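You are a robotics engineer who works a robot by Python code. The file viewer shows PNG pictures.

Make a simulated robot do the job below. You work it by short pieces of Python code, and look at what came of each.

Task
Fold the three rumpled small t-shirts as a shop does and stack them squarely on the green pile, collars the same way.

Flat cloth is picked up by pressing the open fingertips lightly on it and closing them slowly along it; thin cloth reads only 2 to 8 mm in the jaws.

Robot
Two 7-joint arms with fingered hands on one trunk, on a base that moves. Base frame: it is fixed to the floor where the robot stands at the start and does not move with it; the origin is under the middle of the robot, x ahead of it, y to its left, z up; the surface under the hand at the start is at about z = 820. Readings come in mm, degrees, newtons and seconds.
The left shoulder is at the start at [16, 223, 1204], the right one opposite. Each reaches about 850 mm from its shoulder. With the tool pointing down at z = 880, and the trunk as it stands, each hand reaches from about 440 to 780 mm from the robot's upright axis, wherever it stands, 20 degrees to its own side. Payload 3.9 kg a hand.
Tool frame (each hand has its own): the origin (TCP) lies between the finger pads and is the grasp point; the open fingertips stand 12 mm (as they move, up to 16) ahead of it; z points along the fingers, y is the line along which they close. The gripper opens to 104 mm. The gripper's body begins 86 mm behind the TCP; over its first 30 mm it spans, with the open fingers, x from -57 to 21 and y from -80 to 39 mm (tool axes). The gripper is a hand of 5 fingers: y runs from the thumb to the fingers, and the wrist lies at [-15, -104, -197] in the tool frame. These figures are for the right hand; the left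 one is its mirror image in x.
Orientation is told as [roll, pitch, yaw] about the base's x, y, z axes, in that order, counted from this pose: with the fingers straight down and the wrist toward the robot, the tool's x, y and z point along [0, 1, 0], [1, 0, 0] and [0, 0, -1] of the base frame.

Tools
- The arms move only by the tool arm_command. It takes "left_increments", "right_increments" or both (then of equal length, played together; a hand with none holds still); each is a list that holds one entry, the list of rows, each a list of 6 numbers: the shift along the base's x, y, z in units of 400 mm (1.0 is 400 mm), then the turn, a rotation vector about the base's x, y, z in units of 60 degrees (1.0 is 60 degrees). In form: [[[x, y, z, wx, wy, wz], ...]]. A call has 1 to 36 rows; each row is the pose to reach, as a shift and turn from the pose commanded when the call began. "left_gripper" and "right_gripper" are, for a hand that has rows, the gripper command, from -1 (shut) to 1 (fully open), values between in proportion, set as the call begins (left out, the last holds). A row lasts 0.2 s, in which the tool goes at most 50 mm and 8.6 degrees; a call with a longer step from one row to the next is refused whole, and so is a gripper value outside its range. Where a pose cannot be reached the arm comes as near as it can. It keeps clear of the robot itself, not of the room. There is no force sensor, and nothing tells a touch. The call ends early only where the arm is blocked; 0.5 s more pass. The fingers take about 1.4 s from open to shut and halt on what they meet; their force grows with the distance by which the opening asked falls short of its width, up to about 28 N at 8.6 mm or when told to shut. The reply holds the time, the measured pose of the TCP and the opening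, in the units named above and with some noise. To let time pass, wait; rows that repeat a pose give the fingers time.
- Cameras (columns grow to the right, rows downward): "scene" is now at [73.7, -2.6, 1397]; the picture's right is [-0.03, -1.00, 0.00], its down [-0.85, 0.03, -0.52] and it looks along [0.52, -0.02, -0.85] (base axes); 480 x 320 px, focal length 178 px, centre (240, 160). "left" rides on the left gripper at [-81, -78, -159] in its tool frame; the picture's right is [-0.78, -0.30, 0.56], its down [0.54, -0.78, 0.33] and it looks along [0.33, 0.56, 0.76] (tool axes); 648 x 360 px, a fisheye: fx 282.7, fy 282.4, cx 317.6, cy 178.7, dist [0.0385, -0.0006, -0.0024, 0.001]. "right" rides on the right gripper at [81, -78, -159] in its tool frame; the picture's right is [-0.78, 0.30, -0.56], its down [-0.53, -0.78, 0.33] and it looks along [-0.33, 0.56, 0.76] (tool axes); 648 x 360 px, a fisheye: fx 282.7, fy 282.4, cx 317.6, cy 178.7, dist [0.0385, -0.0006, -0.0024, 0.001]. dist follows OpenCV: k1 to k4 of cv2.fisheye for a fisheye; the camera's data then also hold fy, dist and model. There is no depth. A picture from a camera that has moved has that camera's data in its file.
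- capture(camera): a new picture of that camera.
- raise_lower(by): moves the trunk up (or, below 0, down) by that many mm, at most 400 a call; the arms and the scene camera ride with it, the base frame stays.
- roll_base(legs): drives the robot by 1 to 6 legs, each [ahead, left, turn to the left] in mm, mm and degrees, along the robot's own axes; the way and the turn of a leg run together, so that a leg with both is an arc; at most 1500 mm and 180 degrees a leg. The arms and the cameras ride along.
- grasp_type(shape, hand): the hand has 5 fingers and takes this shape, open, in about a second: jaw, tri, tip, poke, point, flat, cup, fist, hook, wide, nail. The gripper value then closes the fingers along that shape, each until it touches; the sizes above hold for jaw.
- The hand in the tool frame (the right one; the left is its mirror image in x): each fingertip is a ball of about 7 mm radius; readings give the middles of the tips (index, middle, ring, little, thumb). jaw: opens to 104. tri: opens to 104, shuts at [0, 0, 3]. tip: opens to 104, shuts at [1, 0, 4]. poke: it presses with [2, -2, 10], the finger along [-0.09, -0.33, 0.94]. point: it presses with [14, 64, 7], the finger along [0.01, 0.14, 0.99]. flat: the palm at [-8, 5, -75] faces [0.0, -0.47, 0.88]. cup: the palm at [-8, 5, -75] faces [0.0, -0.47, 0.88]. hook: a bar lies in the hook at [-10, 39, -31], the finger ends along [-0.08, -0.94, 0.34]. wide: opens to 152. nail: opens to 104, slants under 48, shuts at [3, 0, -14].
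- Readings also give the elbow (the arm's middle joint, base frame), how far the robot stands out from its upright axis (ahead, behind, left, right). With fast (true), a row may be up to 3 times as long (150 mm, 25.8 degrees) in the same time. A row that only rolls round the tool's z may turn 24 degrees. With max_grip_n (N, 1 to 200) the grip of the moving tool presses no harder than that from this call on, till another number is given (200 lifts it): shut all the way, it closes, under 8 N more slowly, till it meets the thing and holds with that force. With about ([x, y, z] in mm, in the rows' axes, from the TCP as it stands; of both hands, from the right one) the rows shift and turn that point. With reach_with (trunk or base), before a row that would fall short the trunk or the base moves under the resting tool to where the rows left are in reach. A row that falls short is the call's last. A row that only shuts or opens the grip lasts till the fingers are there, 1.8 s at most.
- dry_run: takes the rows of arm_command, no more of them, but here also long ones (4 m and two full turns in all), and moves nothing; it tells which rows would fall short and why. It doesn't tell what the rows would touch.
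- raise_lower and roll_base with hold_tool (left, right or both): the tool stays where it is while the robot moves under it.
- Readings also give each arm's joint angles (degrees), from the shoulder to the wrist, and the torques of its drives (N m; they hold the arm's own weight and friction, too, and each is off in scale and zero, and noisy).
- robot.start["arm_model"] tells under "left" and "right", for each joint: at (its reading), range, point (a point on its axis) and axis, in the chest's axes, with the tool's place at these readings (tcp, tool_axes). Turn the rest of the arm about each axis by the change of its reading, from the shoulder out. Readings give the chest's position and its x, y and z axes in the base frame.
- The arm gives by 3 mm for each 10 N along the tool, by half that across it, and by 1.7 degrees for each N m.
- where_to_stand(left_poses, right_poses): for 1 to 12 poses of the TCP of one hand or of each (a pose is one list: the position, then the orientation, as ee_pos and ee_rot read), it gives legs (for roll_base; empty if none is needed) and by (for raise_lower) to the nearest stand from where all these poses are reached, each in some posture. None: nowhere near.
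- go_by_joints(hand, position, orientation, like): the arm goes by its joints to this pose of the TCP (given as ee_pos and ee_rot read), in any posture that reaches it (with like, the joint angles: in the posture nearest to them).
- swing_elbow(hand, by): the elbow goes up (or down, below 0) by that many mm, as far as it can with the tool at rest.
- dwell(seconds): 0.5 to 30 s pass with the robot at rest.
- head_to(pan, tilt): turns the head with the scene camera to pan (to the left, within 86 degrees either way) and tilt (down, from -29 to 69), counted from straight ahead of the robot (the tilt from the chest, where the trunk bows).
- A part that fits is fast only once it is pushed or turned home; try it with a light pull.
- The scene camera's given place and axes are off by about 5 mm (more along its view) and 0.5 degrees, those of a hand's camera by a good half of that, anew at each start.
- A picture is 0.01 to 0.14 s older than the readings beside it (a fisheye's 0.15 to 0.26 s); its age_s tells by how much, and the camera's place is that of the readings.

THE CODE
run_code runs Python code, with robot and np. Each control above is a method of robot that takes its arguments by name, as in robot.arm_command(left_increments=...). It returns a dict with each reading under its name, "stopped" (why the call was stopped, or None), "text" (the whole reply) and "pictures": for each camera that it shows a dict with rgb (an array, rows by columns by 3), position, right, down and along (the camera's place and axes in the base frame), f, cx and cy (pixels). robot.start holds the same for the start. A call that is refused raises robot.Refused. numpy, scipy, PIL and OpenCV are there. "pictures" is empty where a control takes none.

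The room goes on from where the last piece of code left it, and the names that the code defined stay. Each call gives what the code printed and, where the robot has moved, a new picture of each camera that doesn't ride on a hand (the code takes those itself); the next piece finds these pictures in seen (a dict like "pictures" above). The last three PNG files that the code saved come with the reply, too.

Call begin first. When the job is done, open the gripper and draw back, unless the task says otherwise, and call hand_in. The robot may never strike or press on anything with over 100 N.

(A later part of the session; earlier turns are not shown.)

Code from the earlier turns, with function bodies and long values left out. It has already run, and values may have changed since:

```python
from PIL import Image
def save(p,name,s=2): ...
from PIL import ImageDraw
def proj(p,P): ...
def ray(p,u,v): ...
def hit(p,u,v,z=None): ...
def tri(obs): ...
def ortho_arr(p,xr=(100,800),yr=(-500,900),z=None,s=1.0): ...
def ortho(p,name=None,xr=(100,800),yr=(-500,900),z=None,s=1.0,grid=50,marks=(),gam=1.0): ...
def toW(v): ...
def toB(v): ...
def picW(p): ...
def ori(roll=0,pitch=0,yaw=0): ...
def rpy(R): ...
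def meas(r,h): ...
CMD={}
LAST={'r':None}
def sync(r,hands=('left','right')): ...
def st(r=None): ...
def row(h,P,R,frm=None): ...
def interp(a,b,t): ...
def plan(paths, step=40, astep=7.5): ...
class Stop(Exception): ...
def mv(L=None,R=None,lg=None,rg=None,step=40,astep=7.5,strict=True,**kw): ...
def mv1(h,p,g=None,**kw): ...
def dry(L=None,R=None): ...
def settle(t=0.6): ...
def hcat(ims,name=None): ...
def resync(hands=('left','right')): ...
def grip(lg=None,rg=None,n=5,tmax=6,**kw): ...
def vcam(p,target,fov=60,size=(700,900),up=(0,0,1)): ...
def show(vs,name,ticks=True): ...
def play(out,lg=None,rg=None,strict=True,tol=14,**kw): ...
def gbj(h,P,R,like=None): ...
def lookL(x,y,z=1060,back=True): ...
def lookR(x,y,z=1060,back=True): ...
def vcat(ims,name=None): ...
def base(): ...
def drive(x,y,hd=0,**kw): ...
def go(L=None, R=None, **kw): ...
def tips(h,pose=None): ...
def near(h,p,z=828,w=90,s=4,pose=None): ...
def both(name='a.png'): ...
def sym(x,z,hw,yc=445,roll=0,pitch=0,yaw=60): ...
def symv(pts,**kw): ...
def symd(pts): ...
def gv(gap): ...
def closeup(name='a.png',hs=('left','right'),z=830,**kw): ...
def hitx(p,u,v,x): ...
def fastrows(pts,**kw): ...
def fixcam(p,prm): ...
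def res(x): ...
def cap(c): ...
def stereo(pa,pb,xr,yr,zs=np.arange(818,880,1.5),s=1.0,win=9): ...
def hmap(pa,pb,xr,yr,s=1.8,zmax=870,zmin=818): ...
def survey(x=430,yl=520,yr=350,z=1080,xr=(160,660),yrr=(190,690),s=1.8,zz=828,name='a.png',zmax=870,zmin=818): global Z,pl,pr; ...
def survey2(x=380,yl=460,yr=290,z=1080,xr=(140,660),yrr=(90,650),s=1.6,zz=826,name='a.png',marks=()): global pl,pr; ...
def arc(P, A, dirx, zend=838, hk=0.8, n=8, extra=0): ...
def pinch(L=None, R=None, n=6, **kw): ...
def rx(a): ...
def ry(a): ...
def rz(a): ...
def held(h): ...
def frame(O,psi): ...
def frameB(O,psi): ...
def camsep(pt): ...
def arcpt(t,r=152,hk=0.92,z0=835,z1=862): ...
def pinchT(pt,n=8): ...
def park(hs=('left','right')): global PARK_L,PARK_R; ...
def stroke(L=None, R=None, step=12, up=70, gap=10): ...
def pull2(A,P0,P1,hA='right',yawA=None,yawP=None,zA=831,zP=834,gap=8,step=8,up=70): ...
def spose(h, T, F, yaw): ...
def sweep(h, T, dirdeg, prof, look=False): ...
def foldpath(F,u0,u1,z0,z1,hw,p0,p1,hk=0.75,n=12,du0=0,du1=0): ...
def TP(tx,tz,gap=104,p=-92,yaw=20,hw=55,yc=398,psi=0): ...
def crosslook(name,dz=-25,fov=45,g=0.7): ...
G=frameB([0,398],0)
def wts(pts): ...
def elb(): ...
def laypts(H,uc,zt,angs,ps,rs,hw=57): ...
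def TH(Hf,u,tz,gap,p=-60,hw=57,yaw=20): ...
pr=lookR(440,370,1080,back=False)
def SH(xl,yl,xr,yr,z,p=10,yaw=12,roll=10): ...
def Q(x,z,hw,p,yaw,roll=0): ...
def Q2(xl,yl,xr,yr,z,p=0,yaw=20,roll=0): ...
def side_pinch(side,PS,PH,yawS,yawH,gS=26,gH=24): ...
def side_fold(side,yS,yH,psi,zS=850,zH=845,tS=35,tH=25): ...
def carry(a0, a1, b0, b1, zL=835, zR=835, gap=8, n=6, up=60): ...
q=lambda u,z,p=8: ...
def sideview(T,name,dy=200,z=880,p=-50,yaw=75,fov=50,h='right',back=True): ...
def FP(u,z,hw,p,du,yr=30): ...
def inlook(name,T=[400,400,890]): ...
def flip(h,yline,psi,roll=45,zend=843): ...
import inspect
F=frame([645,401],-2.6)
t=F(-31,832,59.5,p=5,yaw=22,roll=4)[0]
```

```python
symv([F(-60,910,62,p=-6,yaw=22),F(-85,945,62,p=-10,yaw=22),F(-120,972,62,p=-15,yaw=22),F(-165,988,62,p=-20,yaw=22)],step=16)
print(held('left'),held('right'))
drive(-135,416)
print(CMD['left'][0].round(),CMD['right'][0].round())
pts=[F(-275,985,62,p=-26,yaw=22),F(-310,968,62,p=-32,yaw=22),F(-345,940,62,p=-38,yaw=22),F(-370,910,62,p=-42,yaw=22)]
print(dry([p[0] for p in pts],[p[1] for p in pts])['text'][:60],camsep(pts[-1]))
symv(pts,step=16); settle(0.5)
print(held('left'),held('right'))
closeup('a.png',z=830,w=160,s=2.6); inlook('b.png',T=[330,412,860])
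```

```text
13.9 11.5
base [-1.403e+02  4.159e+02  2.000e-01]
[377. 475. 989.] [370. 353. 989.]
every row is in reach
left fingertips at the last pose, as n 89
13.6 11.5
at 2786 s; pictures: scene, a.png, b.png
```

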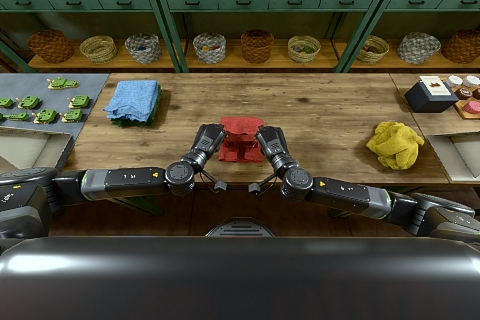

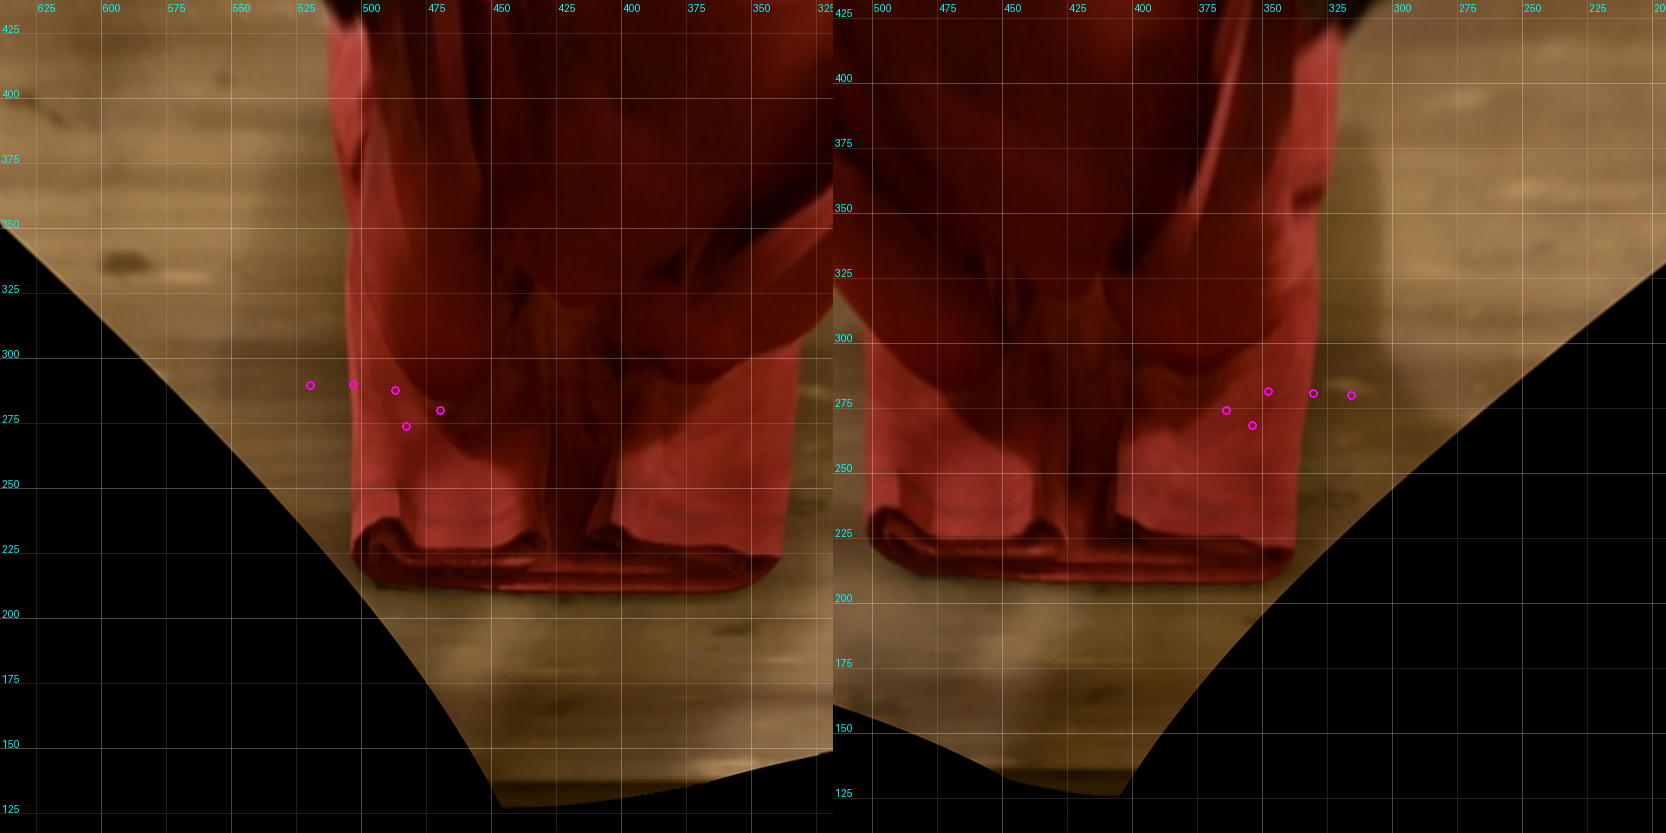

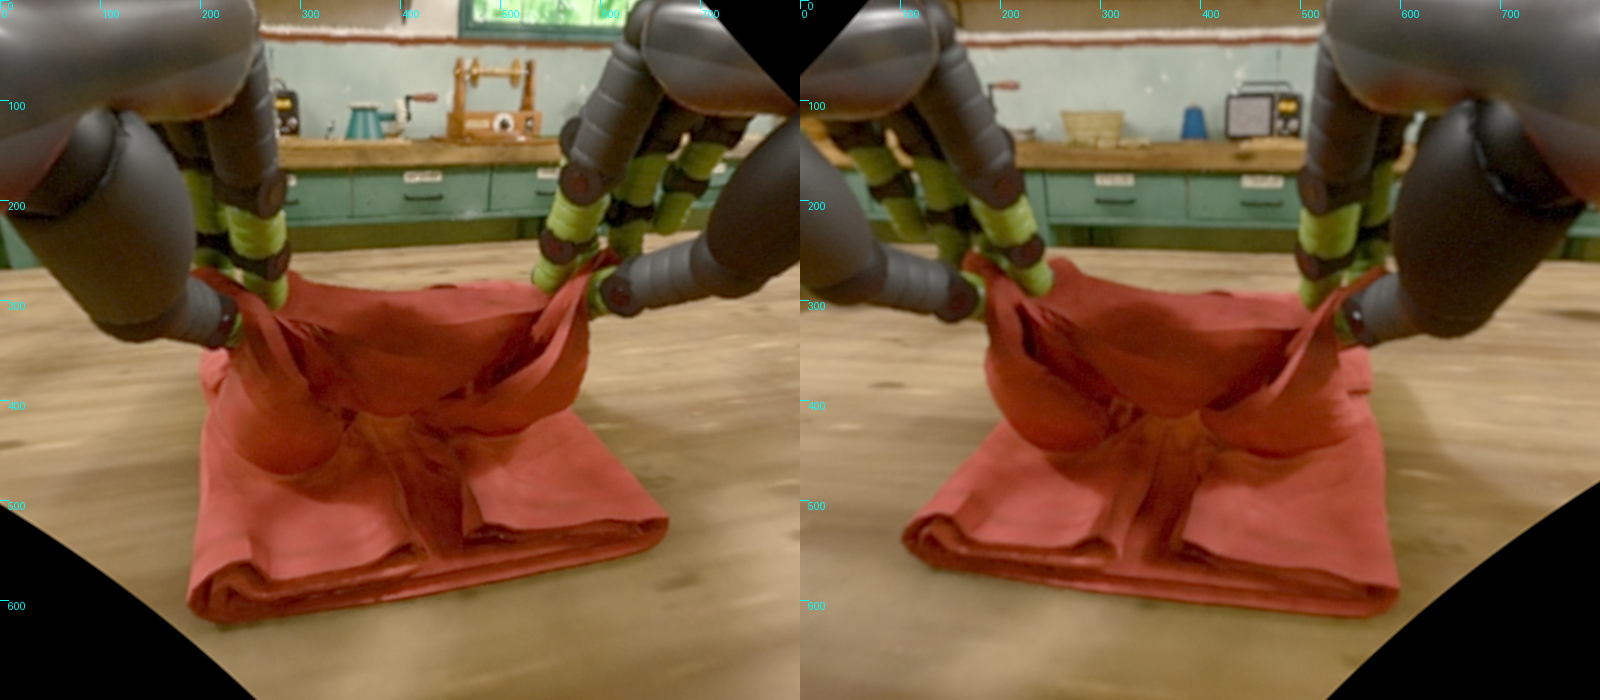

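```python
pts=[F(-386,888,63,p=-44,yaw=22),F(-396,862,64,p=-46,yaw=22)]
symv(pts,step=10); settle(0.5)
print(held('left'),held('right')); st()
closeup('a.png',z=840,w=140,s=3); inlook('b.png',T=[300,414,850])
```

```text
13.6 11.5
left [251.2 482.2 863.2] [ 12.9 -45.4 -34.2] gap 0.0 err [-1.1 -0.7  1.2] q [33.3, 45.4, -92.0, 117.1, -59.7, -56.8, 96.0] elb [   4.  857. 1027.]
right [246.5 353.5 861. ] [-12.7 -45.7  29. ] gap 0.2 err [ 0.  -1.5 -1. ] q [19.0, 41.2, -77.5, 117.5, -61.0, -56.1, 87.1] elb [-37.  -8. 988.]
base [-140.  416.] 0.2 chest [-164.  414. 1232.] t 2787.8 stopped None
at 2788 s; pictures: scene, a.png, b.png
```

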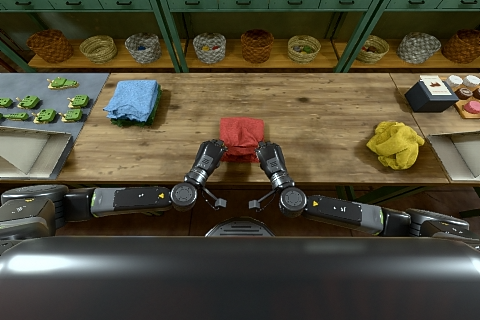

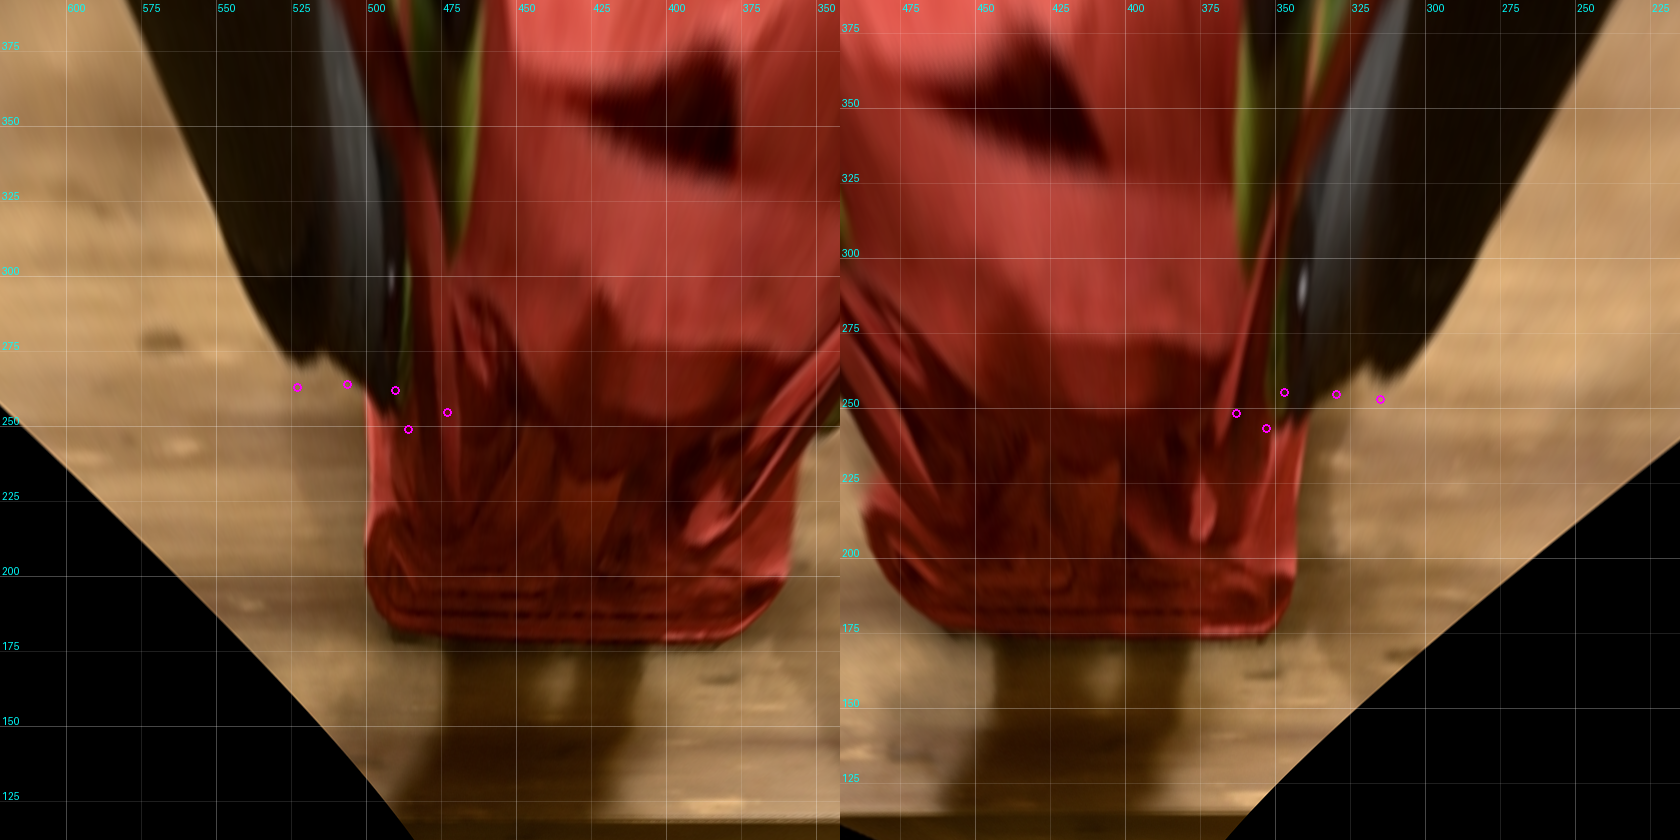

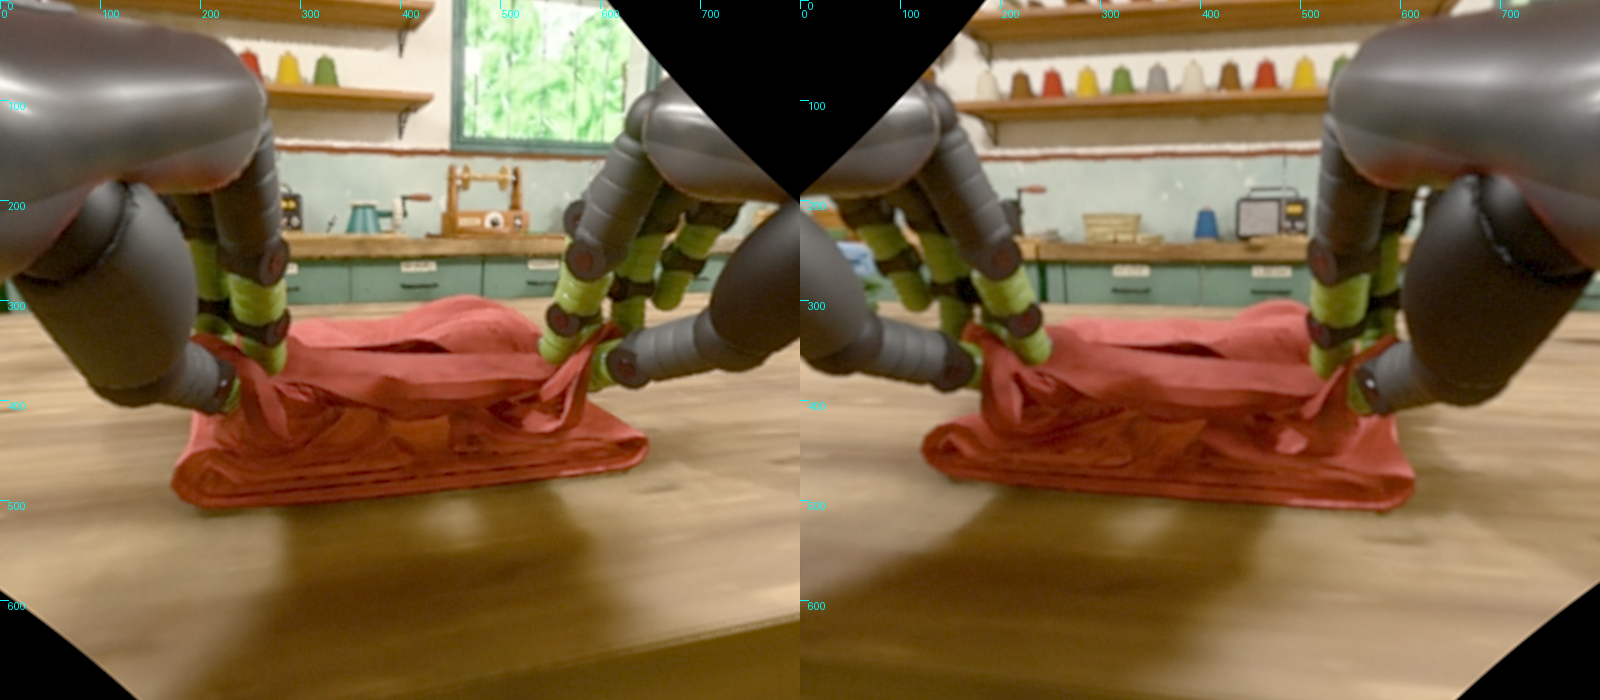

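```python
symv([F(-404,858,65,p=-48,yaw=22)],step=6); settle(0.3)
grip(gv(18),gv(18))
symv([F(-425,860,67,p=-48,yaw=22),F(-450,868,70,p=-48,yaw=22)],step=8)
inlook('b.png',T=[300,414,850])
symv([F(-450,920,80,p=-42,yaw=22),F(-380,1020,120,p=-20,yaw=22)],step=25)
park()
survey(330,500,330,z=1060,xr=(160,500),yrr=(280,560),s=3,zz=848,zmax=890,zmin=820)
ortho(pr,'c.png',xr=(160,500),yr=(280,560),z=848,s=3)
```

```text
Traceback (most recent call last):
  File "code249", line 1, in <module>
    symv([F(-404,858,65,p=-48,yaw=22)],step=6); settle(0.3)
                                                ~~~~~~^^^^^
  File "code8", line 3, in settle
    r=robot.dwell(seconds=t); LAST['r']=r; return r
Refused: 0.3 is not a number from 0.5 to 30
at 2789 s; pictures: scene
```

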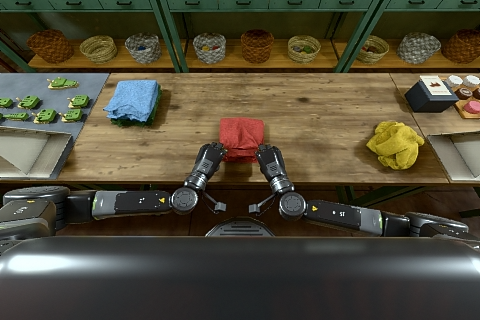

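```python
grip(gv(18),gv(18))
symv([F(-425,860,67,p=-48,yaw=22),F(-450,868,70,p=-48,yaw=22)],step=8)
inlook('b.png',T=[300,414,850])
symv([F(-450,920,80,p=-42,yaw=22),F(-380,1020,120,p=-20,yaw=22)],step=25)
park()
survey(330,500,330,z=1060,xr=(160,500),yrr=(280,560),s=3,zz=848,zmax=890,zmin=820)
ortho(pr,'c.png',xr=(160,500),yr=(280,560),z=848,s=3)
```

```text
gaps 19.7 18.8 t 2791.6
at 2807 s; pictures: scene, b.png, a.png, c.png
```

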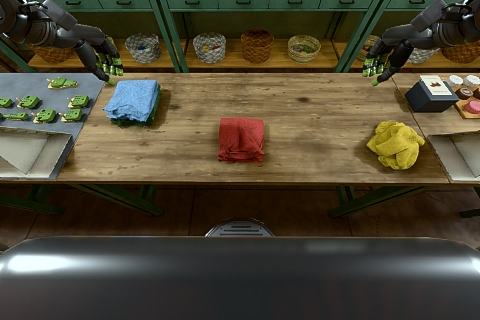

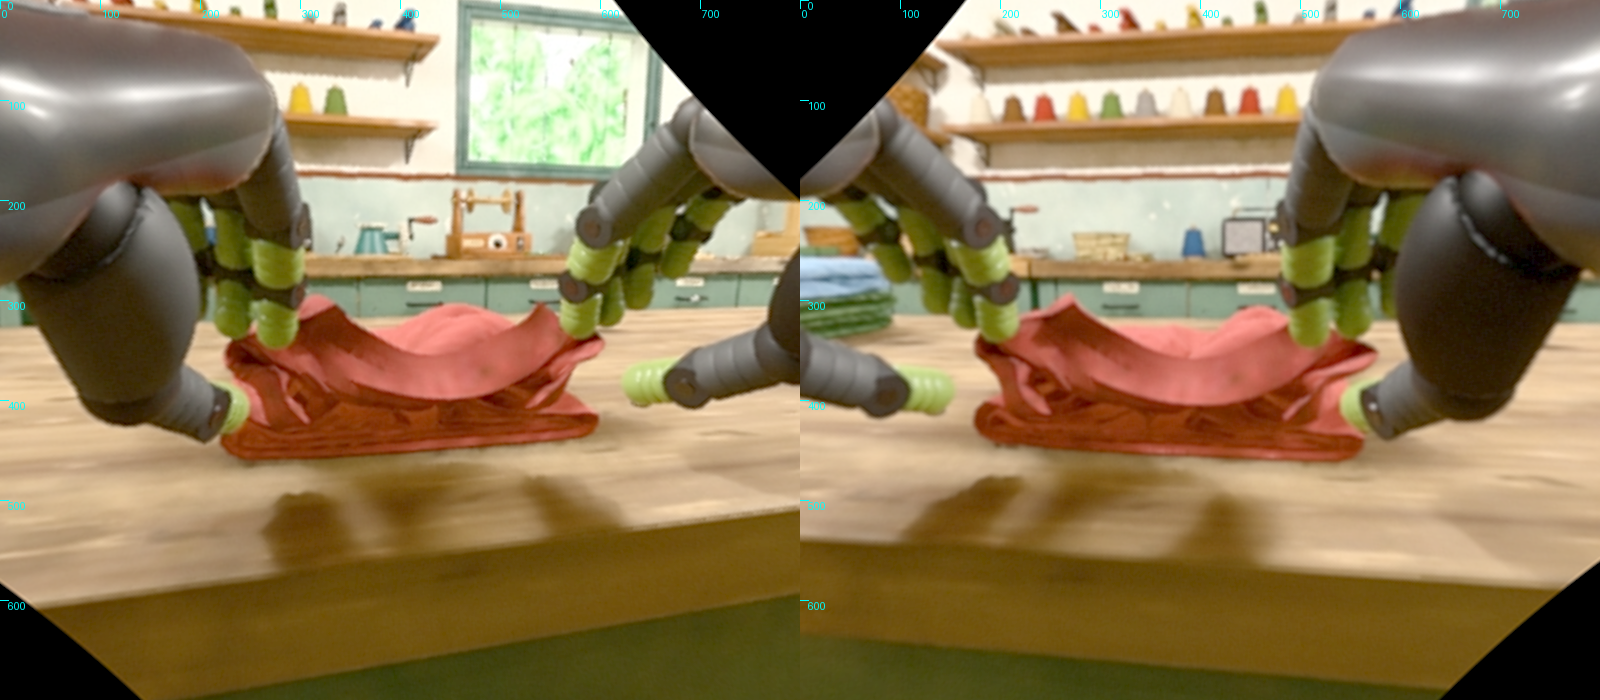

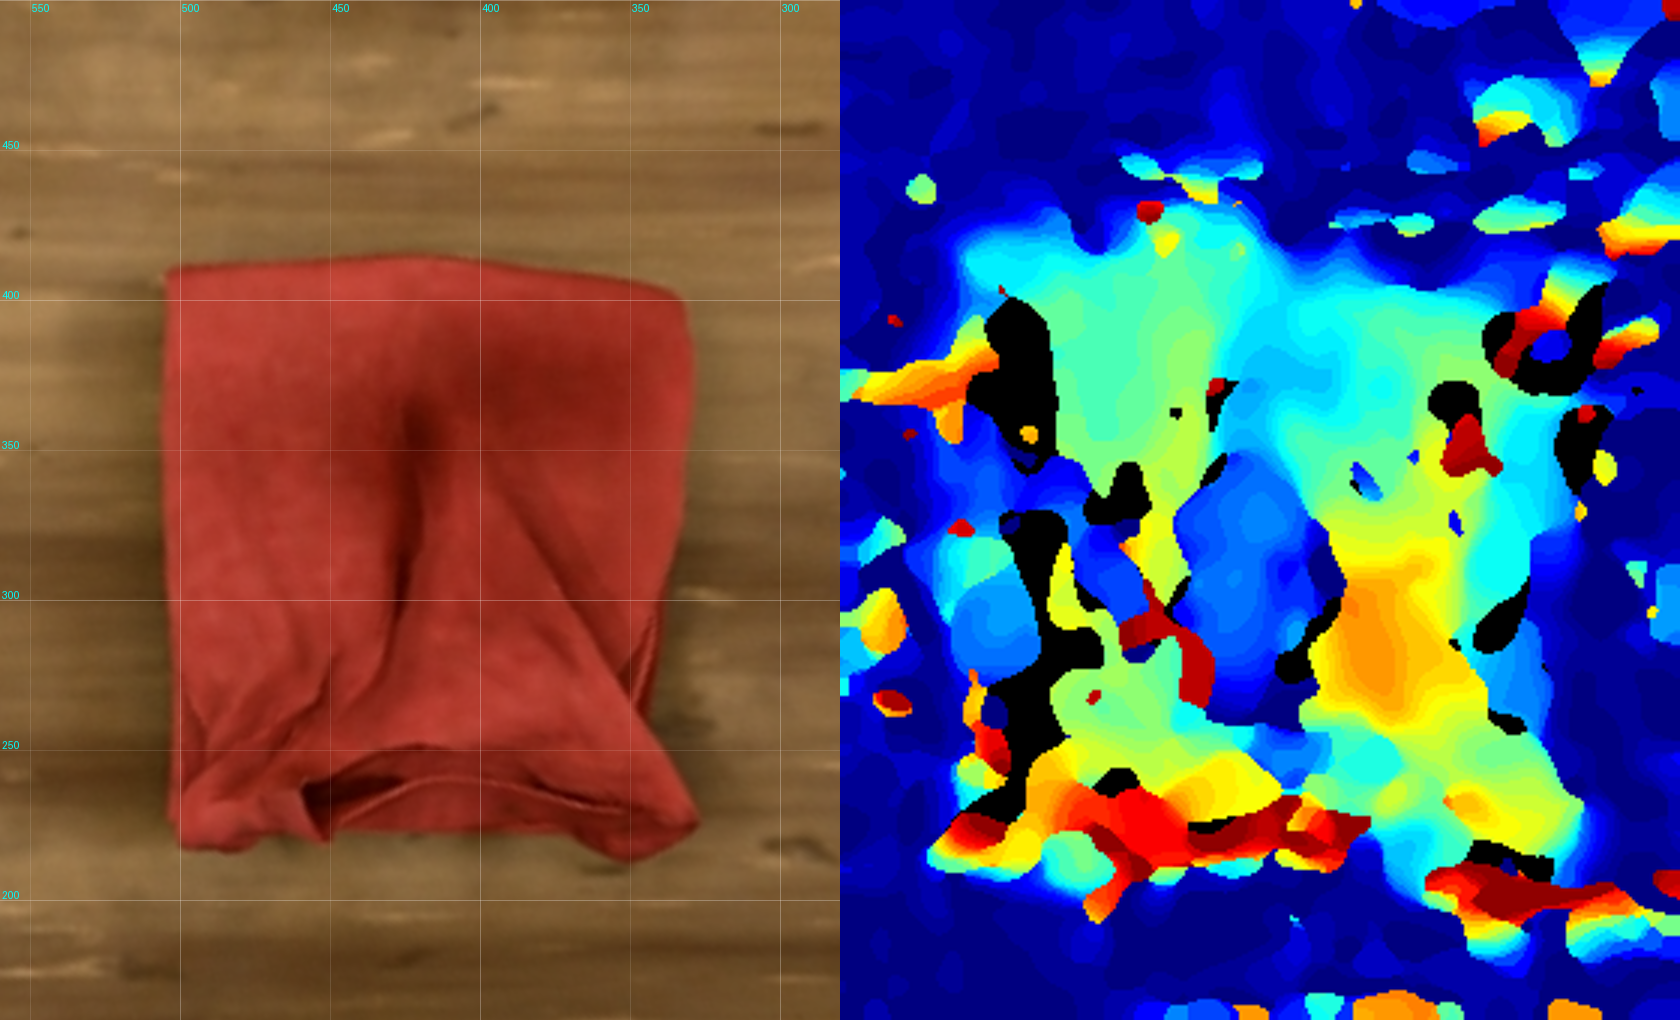

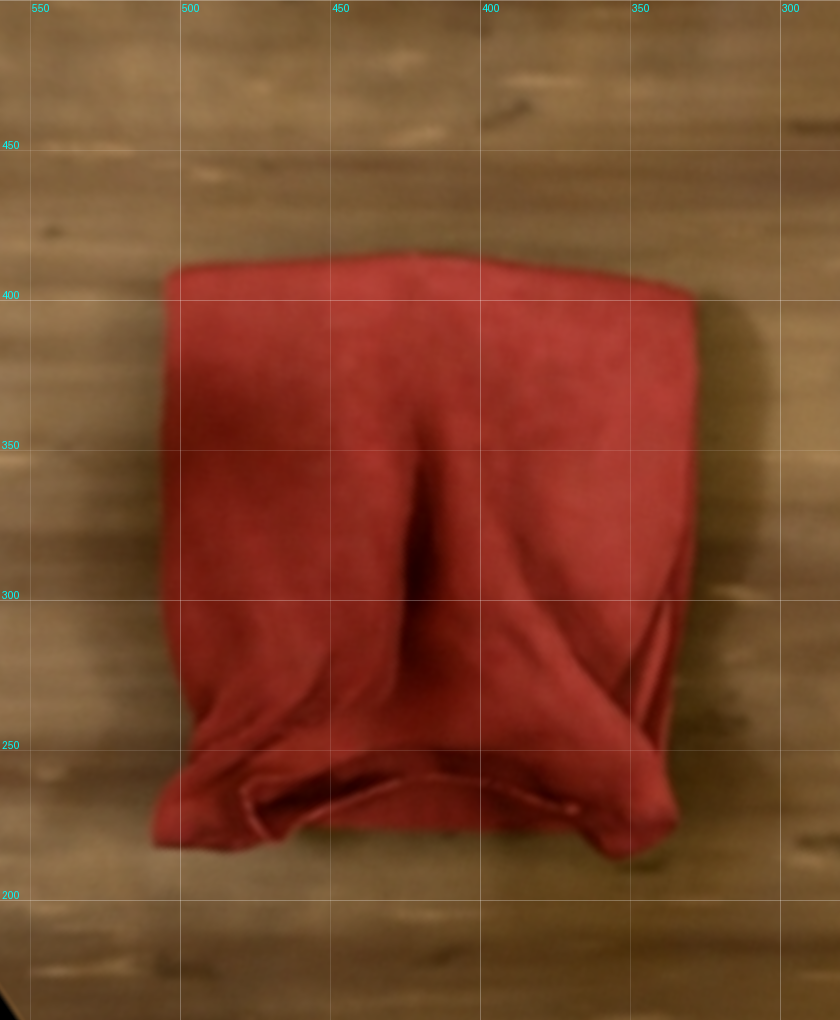

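```python
def sweepT(h,Fp,dirdeg,prof,up=70):
    # finger line bottom pinned at Fp, thumb bottom follows prof [(dist,z)...] along dirdeg
    u=np.array([np.cos(np.radians(dirdeg)),np.sin(np.radians(dirdeg)),0]); Fp=np.array(Fp,float); Fc=Fp+[0,0,7]
    ds=[p[0] for p in prof]; zs=[p[1] for p in prof]
    D=np.linspace(ds[0],ds[-1],int(np.ceil((ds[-1]-ds[0])/9))+1)
    ps=[spose(h,[Fp[0]+u[0]*d,Fp[1]+u[1]*d,np.interp(d,ds,zs)+7],Fc,dirdeg) for d in D]
    k='L' if h=='left' else 'R'; g='lg' if h=='left' else 'rg'
    (P,R),gap=ps[0]
    t=dry(**{k:[(P+[0,0,80],R),(P,R),ps[-1][0]]})['text']
    if not t.startswith('every'): print(t[:300]); return
    mv(**{k:(P+[0,0,80],R),g:gv(max(gap,0))}); go(**{k:(P+[0,0,40],R)}); mv(**{k:(P,R)},step=10); settle(0.5)
    for (P,R),gap in ps[1:]:
        mv1(h,(P,R),gv(gap),step=3)
    print(np.round(tips(h,meas(LAST['r'],h))))
    mv(**{k:(CMD[h][0]+[0,0,up],None)},step=15)
sweepT('left',[312,448,843],167,[(40,853),(60,852),(80,846),(100,838),(112,836)])
park(('left',))
sweepT('right',[312,380,846],193,[(40,856),(60,853),(80,846),(100,838),(112,836)])
park(('right',))
survey(330,500,330,z=1060,xr=(160,500),yrr=(280,560),s=3,zz=848,zmax=890,zmin=820)
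ortho(pr,'c.png',xr=(160,500),yr=(280,560),z=848,s=3)
```

```text
[[313. 442. 849.]
 [316. 460. 849.]
 [321. 476. 853.]
 [320. 490. 870.]
 [205. 474. 845.]]
[[312. 385. 852.]
 [316. 369. 853.]
 [319. 353. 856.]
 [320. 336. 874.]
 [204. 354. 843.]]
at 2852 s; pictures: scene, a.png, c.png
```

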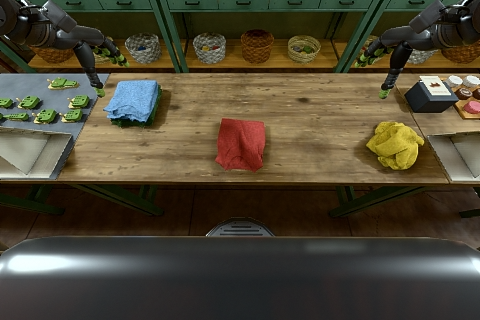

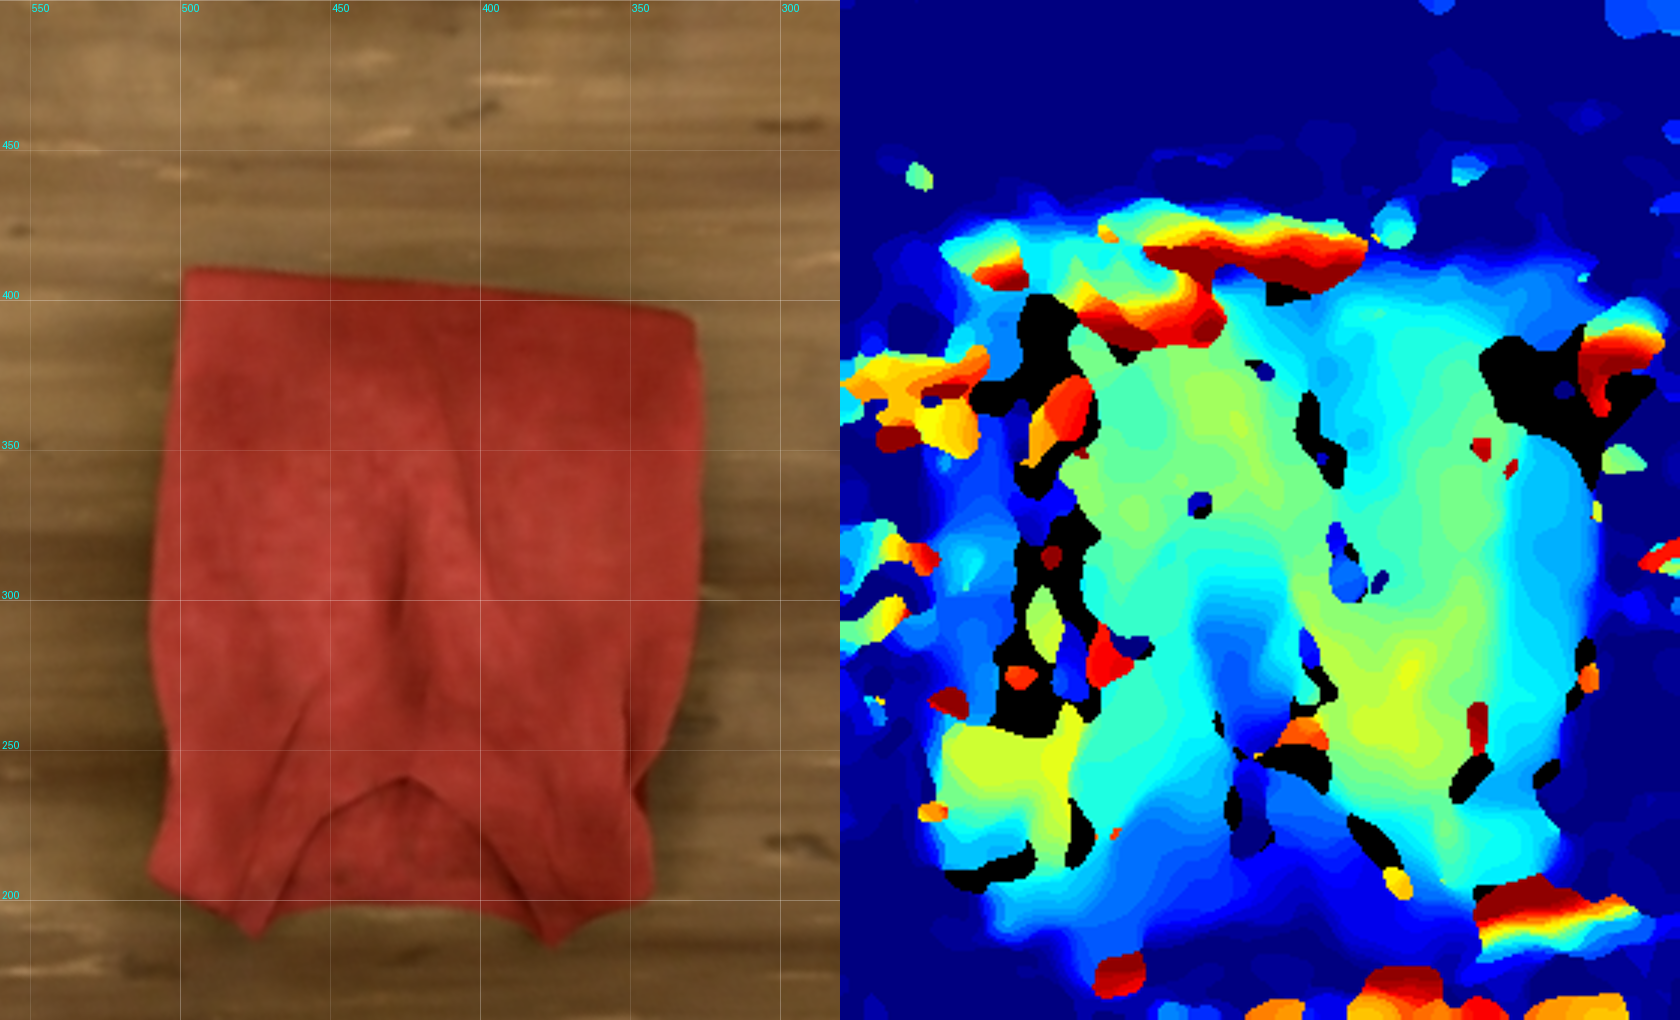

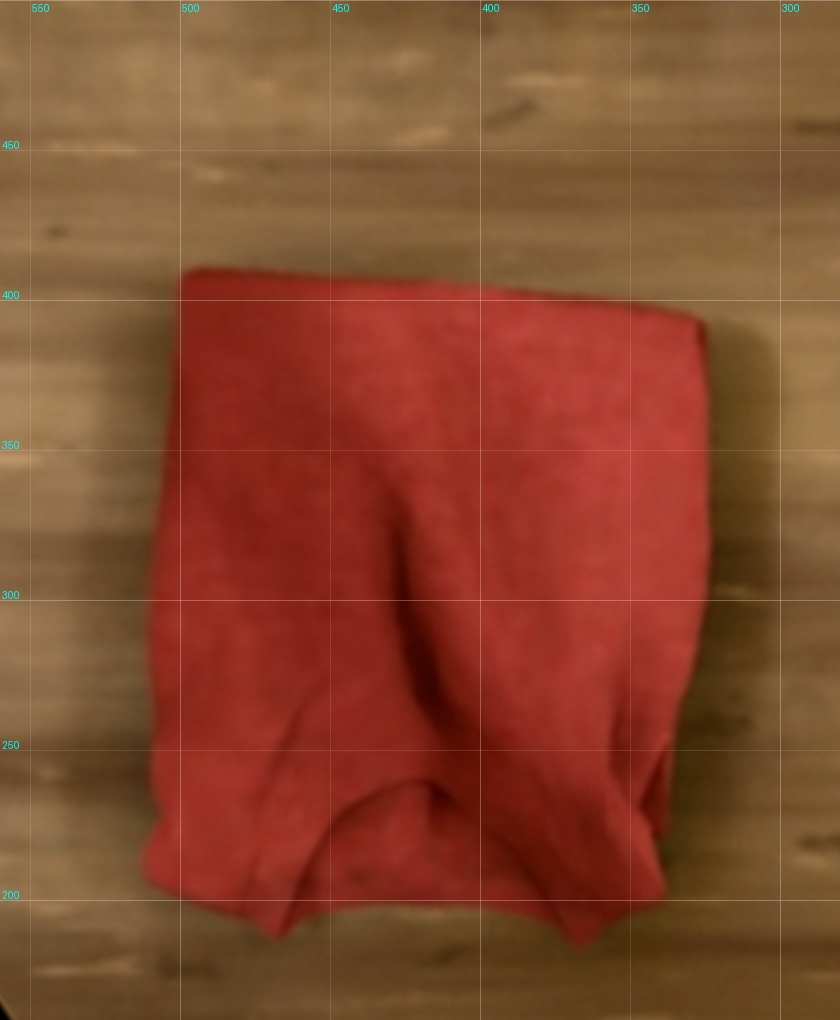

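```python
v=sideview([290,340,835],None,dy=190,z=875,fov=60)
def mark(v,pts):
    im=Image.fromarray(v['rgb']); d=ImageDraw.Draw(im)
    for P,t in pts:
        q=np.array(P,float)-v['position']; u=v['cx']+v['f']*(q@v['right'])/(q@v['along']); w=v['cy']+v['f']*(q@v['down'])/(q@v['along'])
        d.ellipse([u-3,w-3,u+3,w+3],outline=(0,255,255)); d.text((u+4,w+2),t,fill=(0,255,255))
    return im
mark(v,[([x,338,820],str(x)) for x in range(175,426,25)]+[([300,338,z],str(z)) for z in (840,860)]).save('a.png')
```

```text
[224.  -0. 916.]
at 2859 s; pictures: scene, a.png
```

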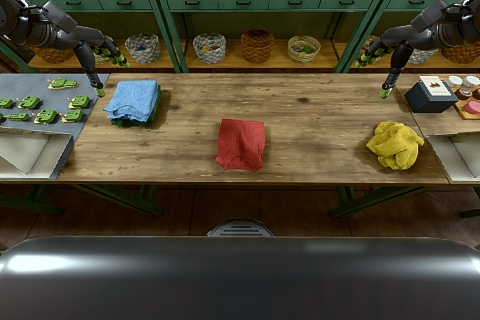

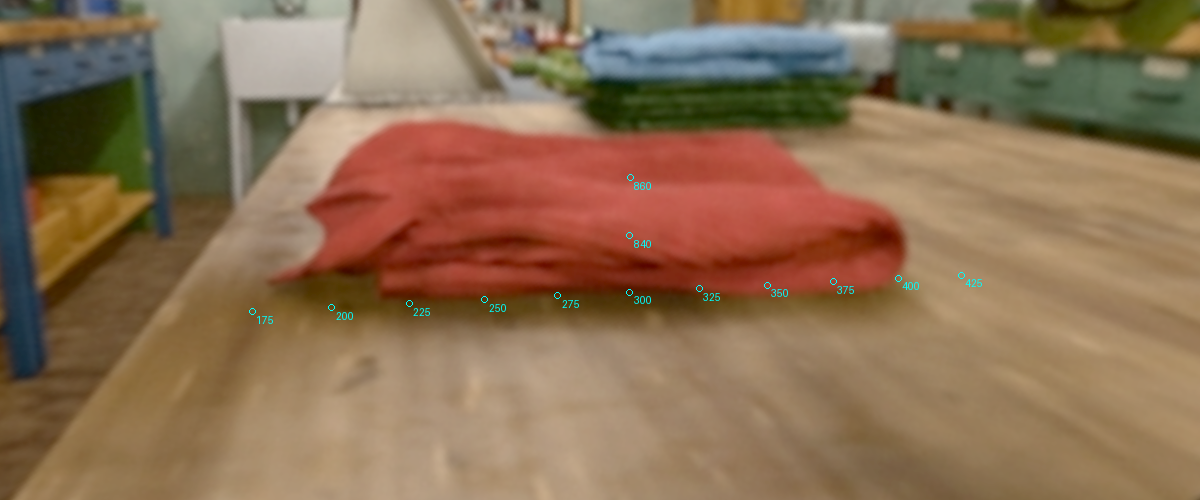

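```python
drive(-237,419)
F1=frame([300,419],-3.5); F2=frame([189,419],0)
a=F1(-18,844,56,p=-10,yaw=24); b=F2(-18,844,56,p=-10,yaw=24); print(camsep(a))
print(dry([a[0],b[0]],[a[1],b[1]])['text'][:80])
symv([F1(0,1000,100,p=-10,yaw=24)],lg=gv(10),rg=gv(10))
go(*F1(-18,890,56,p=-10,yaw=24))
symv([a],step=10); settle(0.5); st()
mid=[frame([300-111*k,419],-3.5*(1-k))(-18,844,56,p=-10,yaw=24) for k in (0.25,0.5,0.75,1)]
symv(mid,step=8); settle(0.5); st()
symv([F2(-18,900,58,p=-10,yaw=24)],step=12)
symv([F2(0,1020,100,p=-10,yaw=24)],step=30)
survey2(200,500,330,z=1060,xr=(30,370),yrr=(280,560),s=3,zz=842)
```

```text
base [-231.1  417.5    0.5]
84
every row is in reach
left fingertips at the last pose, as now bent (base frame)
left [284.6 473.7 846. ] [ -5.  -13.3 -27.7] gap 9.8 err [-0.9 -2.3  2. ] q [52.3, 35.5, -78.2, 95.7, 26.0, -39.0, 49.5] elb [  -5.  817. 1065.]
right [279.  363.3 843.3] [  4.9 -13.3  21. ] gap 9.4 err [ 0.4 -0.9 -0.7] q [40.6, 32.3, -64.4, 98.6, 17.4, -48.9, 49.2] elb [ -27.   38. 1020.]
base [-231.  417.] 0.5 chest [-258.  417. 1234.] t 2867.1 stopped None
left [169.5 476.2 844.6] [ -4.8 -13.4 -24.6] gap 10.1 err [-1.5  1.2  0.6] q [38.9, 42.2, -75.9, 118.2, 6.8, -53.0, 62.8] elb [ -58.  847. 1034.]
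right [171.5 361.8 843.3] [  4.6 -13.5  24.5] gap 8.2 err [ 0.5 -1.2 -0.7] q [29.8, 39.9, -65.3, 118.2, 7.3, -54.6, 54.6] elb [ -80.   -0. 1009.]
base [-231.  417.] 0.5 chest [-258.  417. 1234.] t 2872.1 stopped None
at 2883 s; pictures: scene, a.png
```

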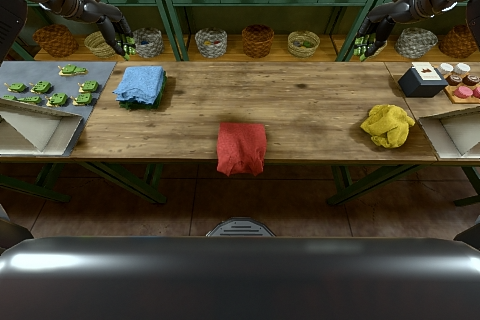

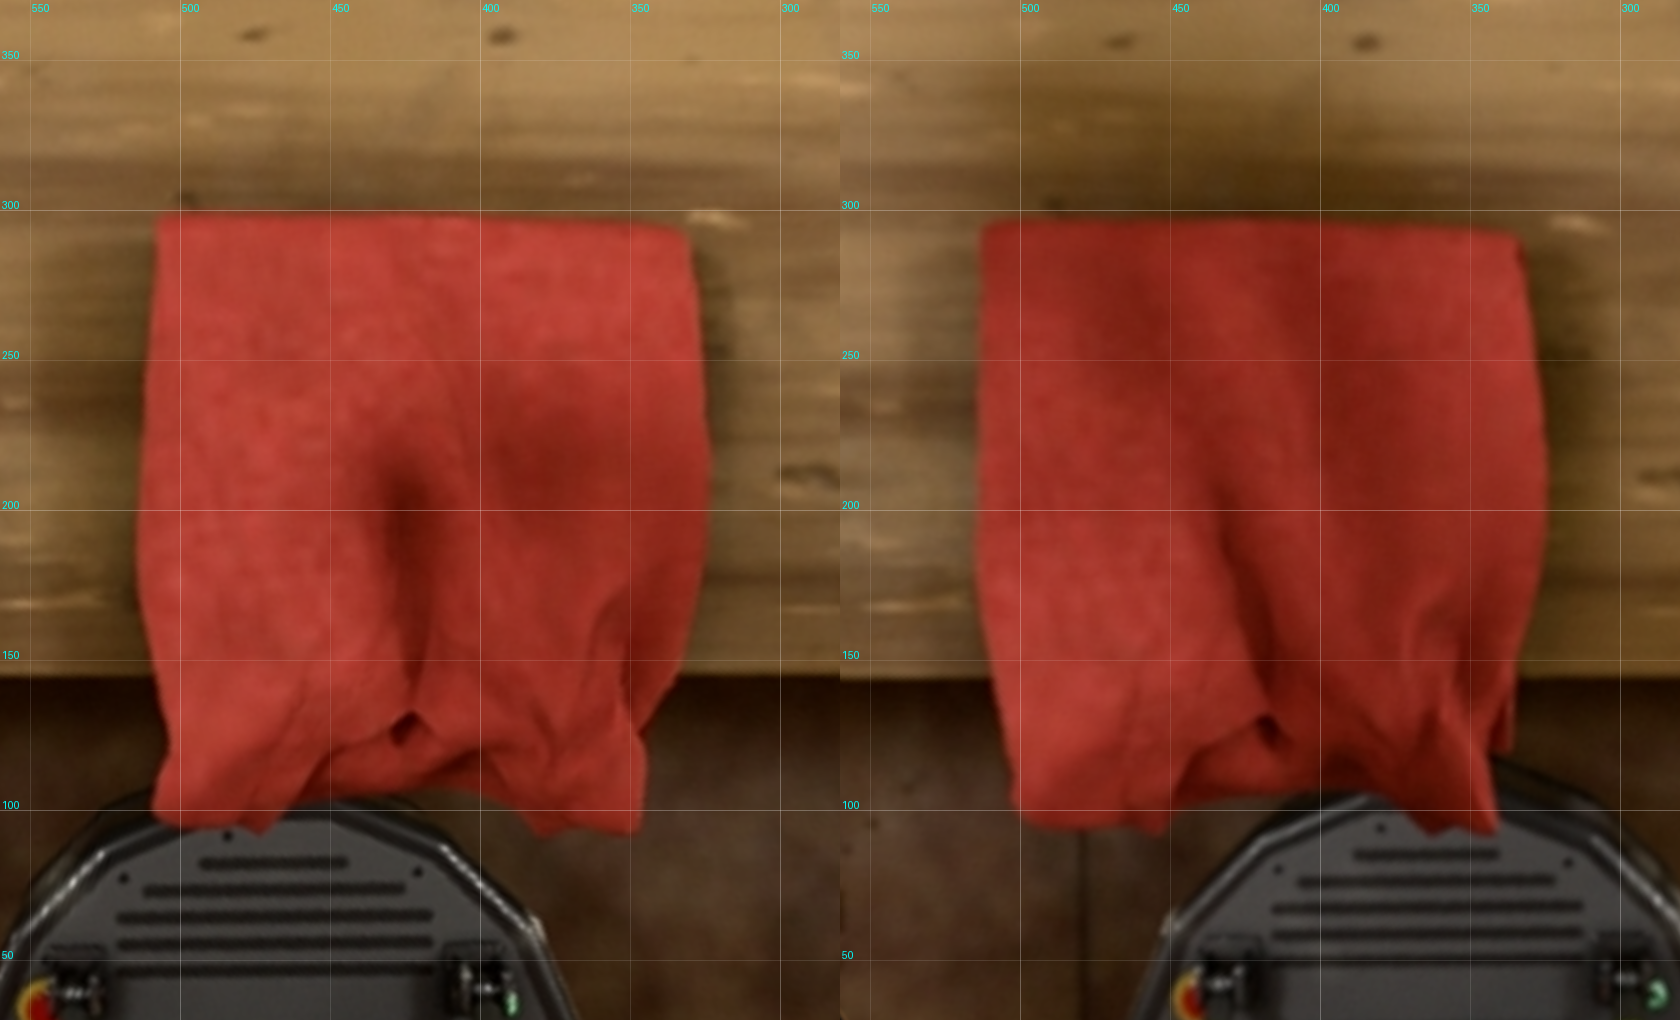

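```python
print([c.cell_contents for c in G.__closure__])
YC=420
G=frameB([0,YC],0)
p1=G(150,1000,110,p=-30,yaw=20); p2=G(110,930,95,p=-60,yaw=20); p3=G(60,880,80,p=-85,yaw=20); p4=TP(55,748,yc=YC)
print([np.round(p[0]) for p in p4], camsep(p4))
print(dry([p[0] for p in (p1,p2,p3,p4)],[p[1] for p in (p1,p2,p3,p4)])['text'][:300])
```

```text
[array([  0., 398.]), np.float64(1.0), 0, np.float64(0.0)]
[array([ 51., 476., 806.]), array([ 51., 364., 806.])] 67
every row is in reach
left fingertips at the last pose, as now bent (base frame): [[16.0, 472.0, 819.0], [21.0, 489.0, 820.0], [21.0, 506.0, 821.0], [14.0, 524.0, 823.0], [18.0, 478.0, 795.0]]
right fingertips at the last pose, as now bent (base frame): [[24.0, 373.0, 818.0], [32.0, 358.0, 818.0], [
at 2883 s; pictures: scene
```

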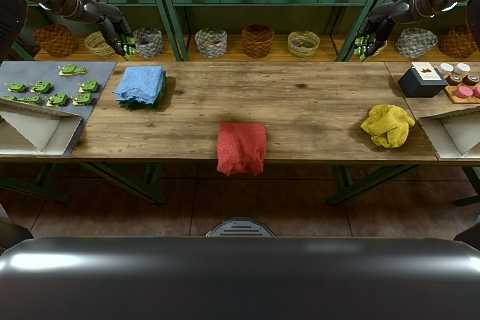

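```python
symv([p1,p2],lg=1,rg=1,step=30); grip(1,1,n=2)
symv([p3,p4],step=20); settle(0.5); st()
V=inlook('a.png',T=[130,420,810])
a=tri if False else None
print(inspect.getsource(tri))
```

```text
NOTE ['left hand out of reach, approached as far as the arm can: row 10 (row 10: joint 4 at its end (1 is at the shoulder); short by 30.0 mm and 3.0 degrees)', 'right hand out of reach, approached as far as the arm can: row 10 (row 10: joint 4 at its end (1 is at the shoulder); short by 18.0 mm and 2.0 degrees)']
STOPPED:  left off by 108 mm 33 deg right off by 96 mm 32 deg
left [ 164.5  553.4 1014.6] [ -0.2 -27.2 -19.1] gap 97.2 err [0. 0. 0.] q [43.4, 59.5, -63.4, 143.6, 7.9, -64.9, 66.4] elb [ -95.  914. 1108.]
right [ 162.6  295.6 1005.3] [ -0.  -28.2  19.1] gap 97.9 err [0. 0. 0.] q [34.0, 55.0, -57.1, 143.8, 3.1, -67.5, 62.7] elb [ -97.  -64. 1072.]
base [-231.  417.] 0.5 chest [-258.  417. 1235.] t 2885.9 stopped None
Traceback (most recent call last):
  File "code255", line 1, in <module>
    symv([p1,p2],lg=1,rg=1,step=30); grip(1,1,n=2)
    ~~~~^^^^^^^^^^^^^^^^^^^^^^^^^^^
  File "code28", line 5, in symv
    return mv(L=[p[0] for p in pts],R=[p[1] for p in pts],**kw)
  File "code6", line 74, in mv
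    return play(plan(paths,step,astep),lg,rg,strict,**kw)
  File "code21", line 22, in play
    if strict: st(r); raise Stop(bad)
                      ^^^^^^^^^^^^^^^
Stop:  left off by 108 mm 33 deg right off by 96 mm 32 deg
at 2886 s; pictures: scene
```

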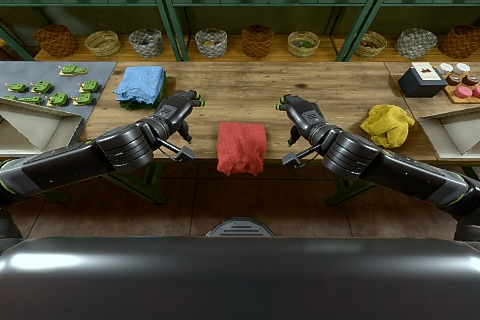

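```python
def dryp(pts):
    pl_=plan({'left':[p[0] for p in pts],'right':[p[1] for p in pts]},45,8)
    return dry(pl_['left'][:36],pl_['right'][:36])['text'].split('fingertips')[0], len(pl_['left'])
pts=[G(190,960,130,p=-40,yaw=20),G(150,915,125,p=-62,yaw=20),G(95,880,115,p=-82,yaw=20),G(55,840,95,p=-90,yaw=20),TP(55,748,yc=YC)]
print(dryp(pts))
```

```text
('every row is in reach\nleft ', 12)
at 2888 s; pictures: scene
```

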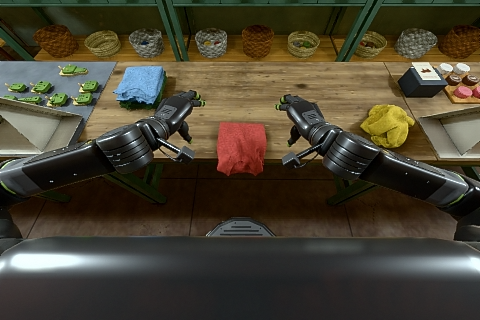

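```python
symv(pts,step=22); settle(0.5); st()
V=inlook('a.png',T=[130,420,810])
```

```text
left [ 52.2 475.6 804.8] [-179.3  -88.1  159.2] gap 97.2 err [ 1.  -0.8 -1.6] q [2.8, 21.0, -75.0, 64.1, -133.9, -94.2, 148.5] elb [-202.  741.  921.]
right [ 50.3 363.6 806.2] [-169.   -88.  -170.6] gap 97.9 err [-0.9 -0.  -0.2] q [-1.4, 19.7, -67.1, 64.6, -140.0, -91.4, 150.3] elb [-218.  103.  919.]
base [-231.  417.] 0.5 chest [-261.  418. 1234.] t 2894.6 stopped None
at 2895 s; pictures: scene, a.png
```

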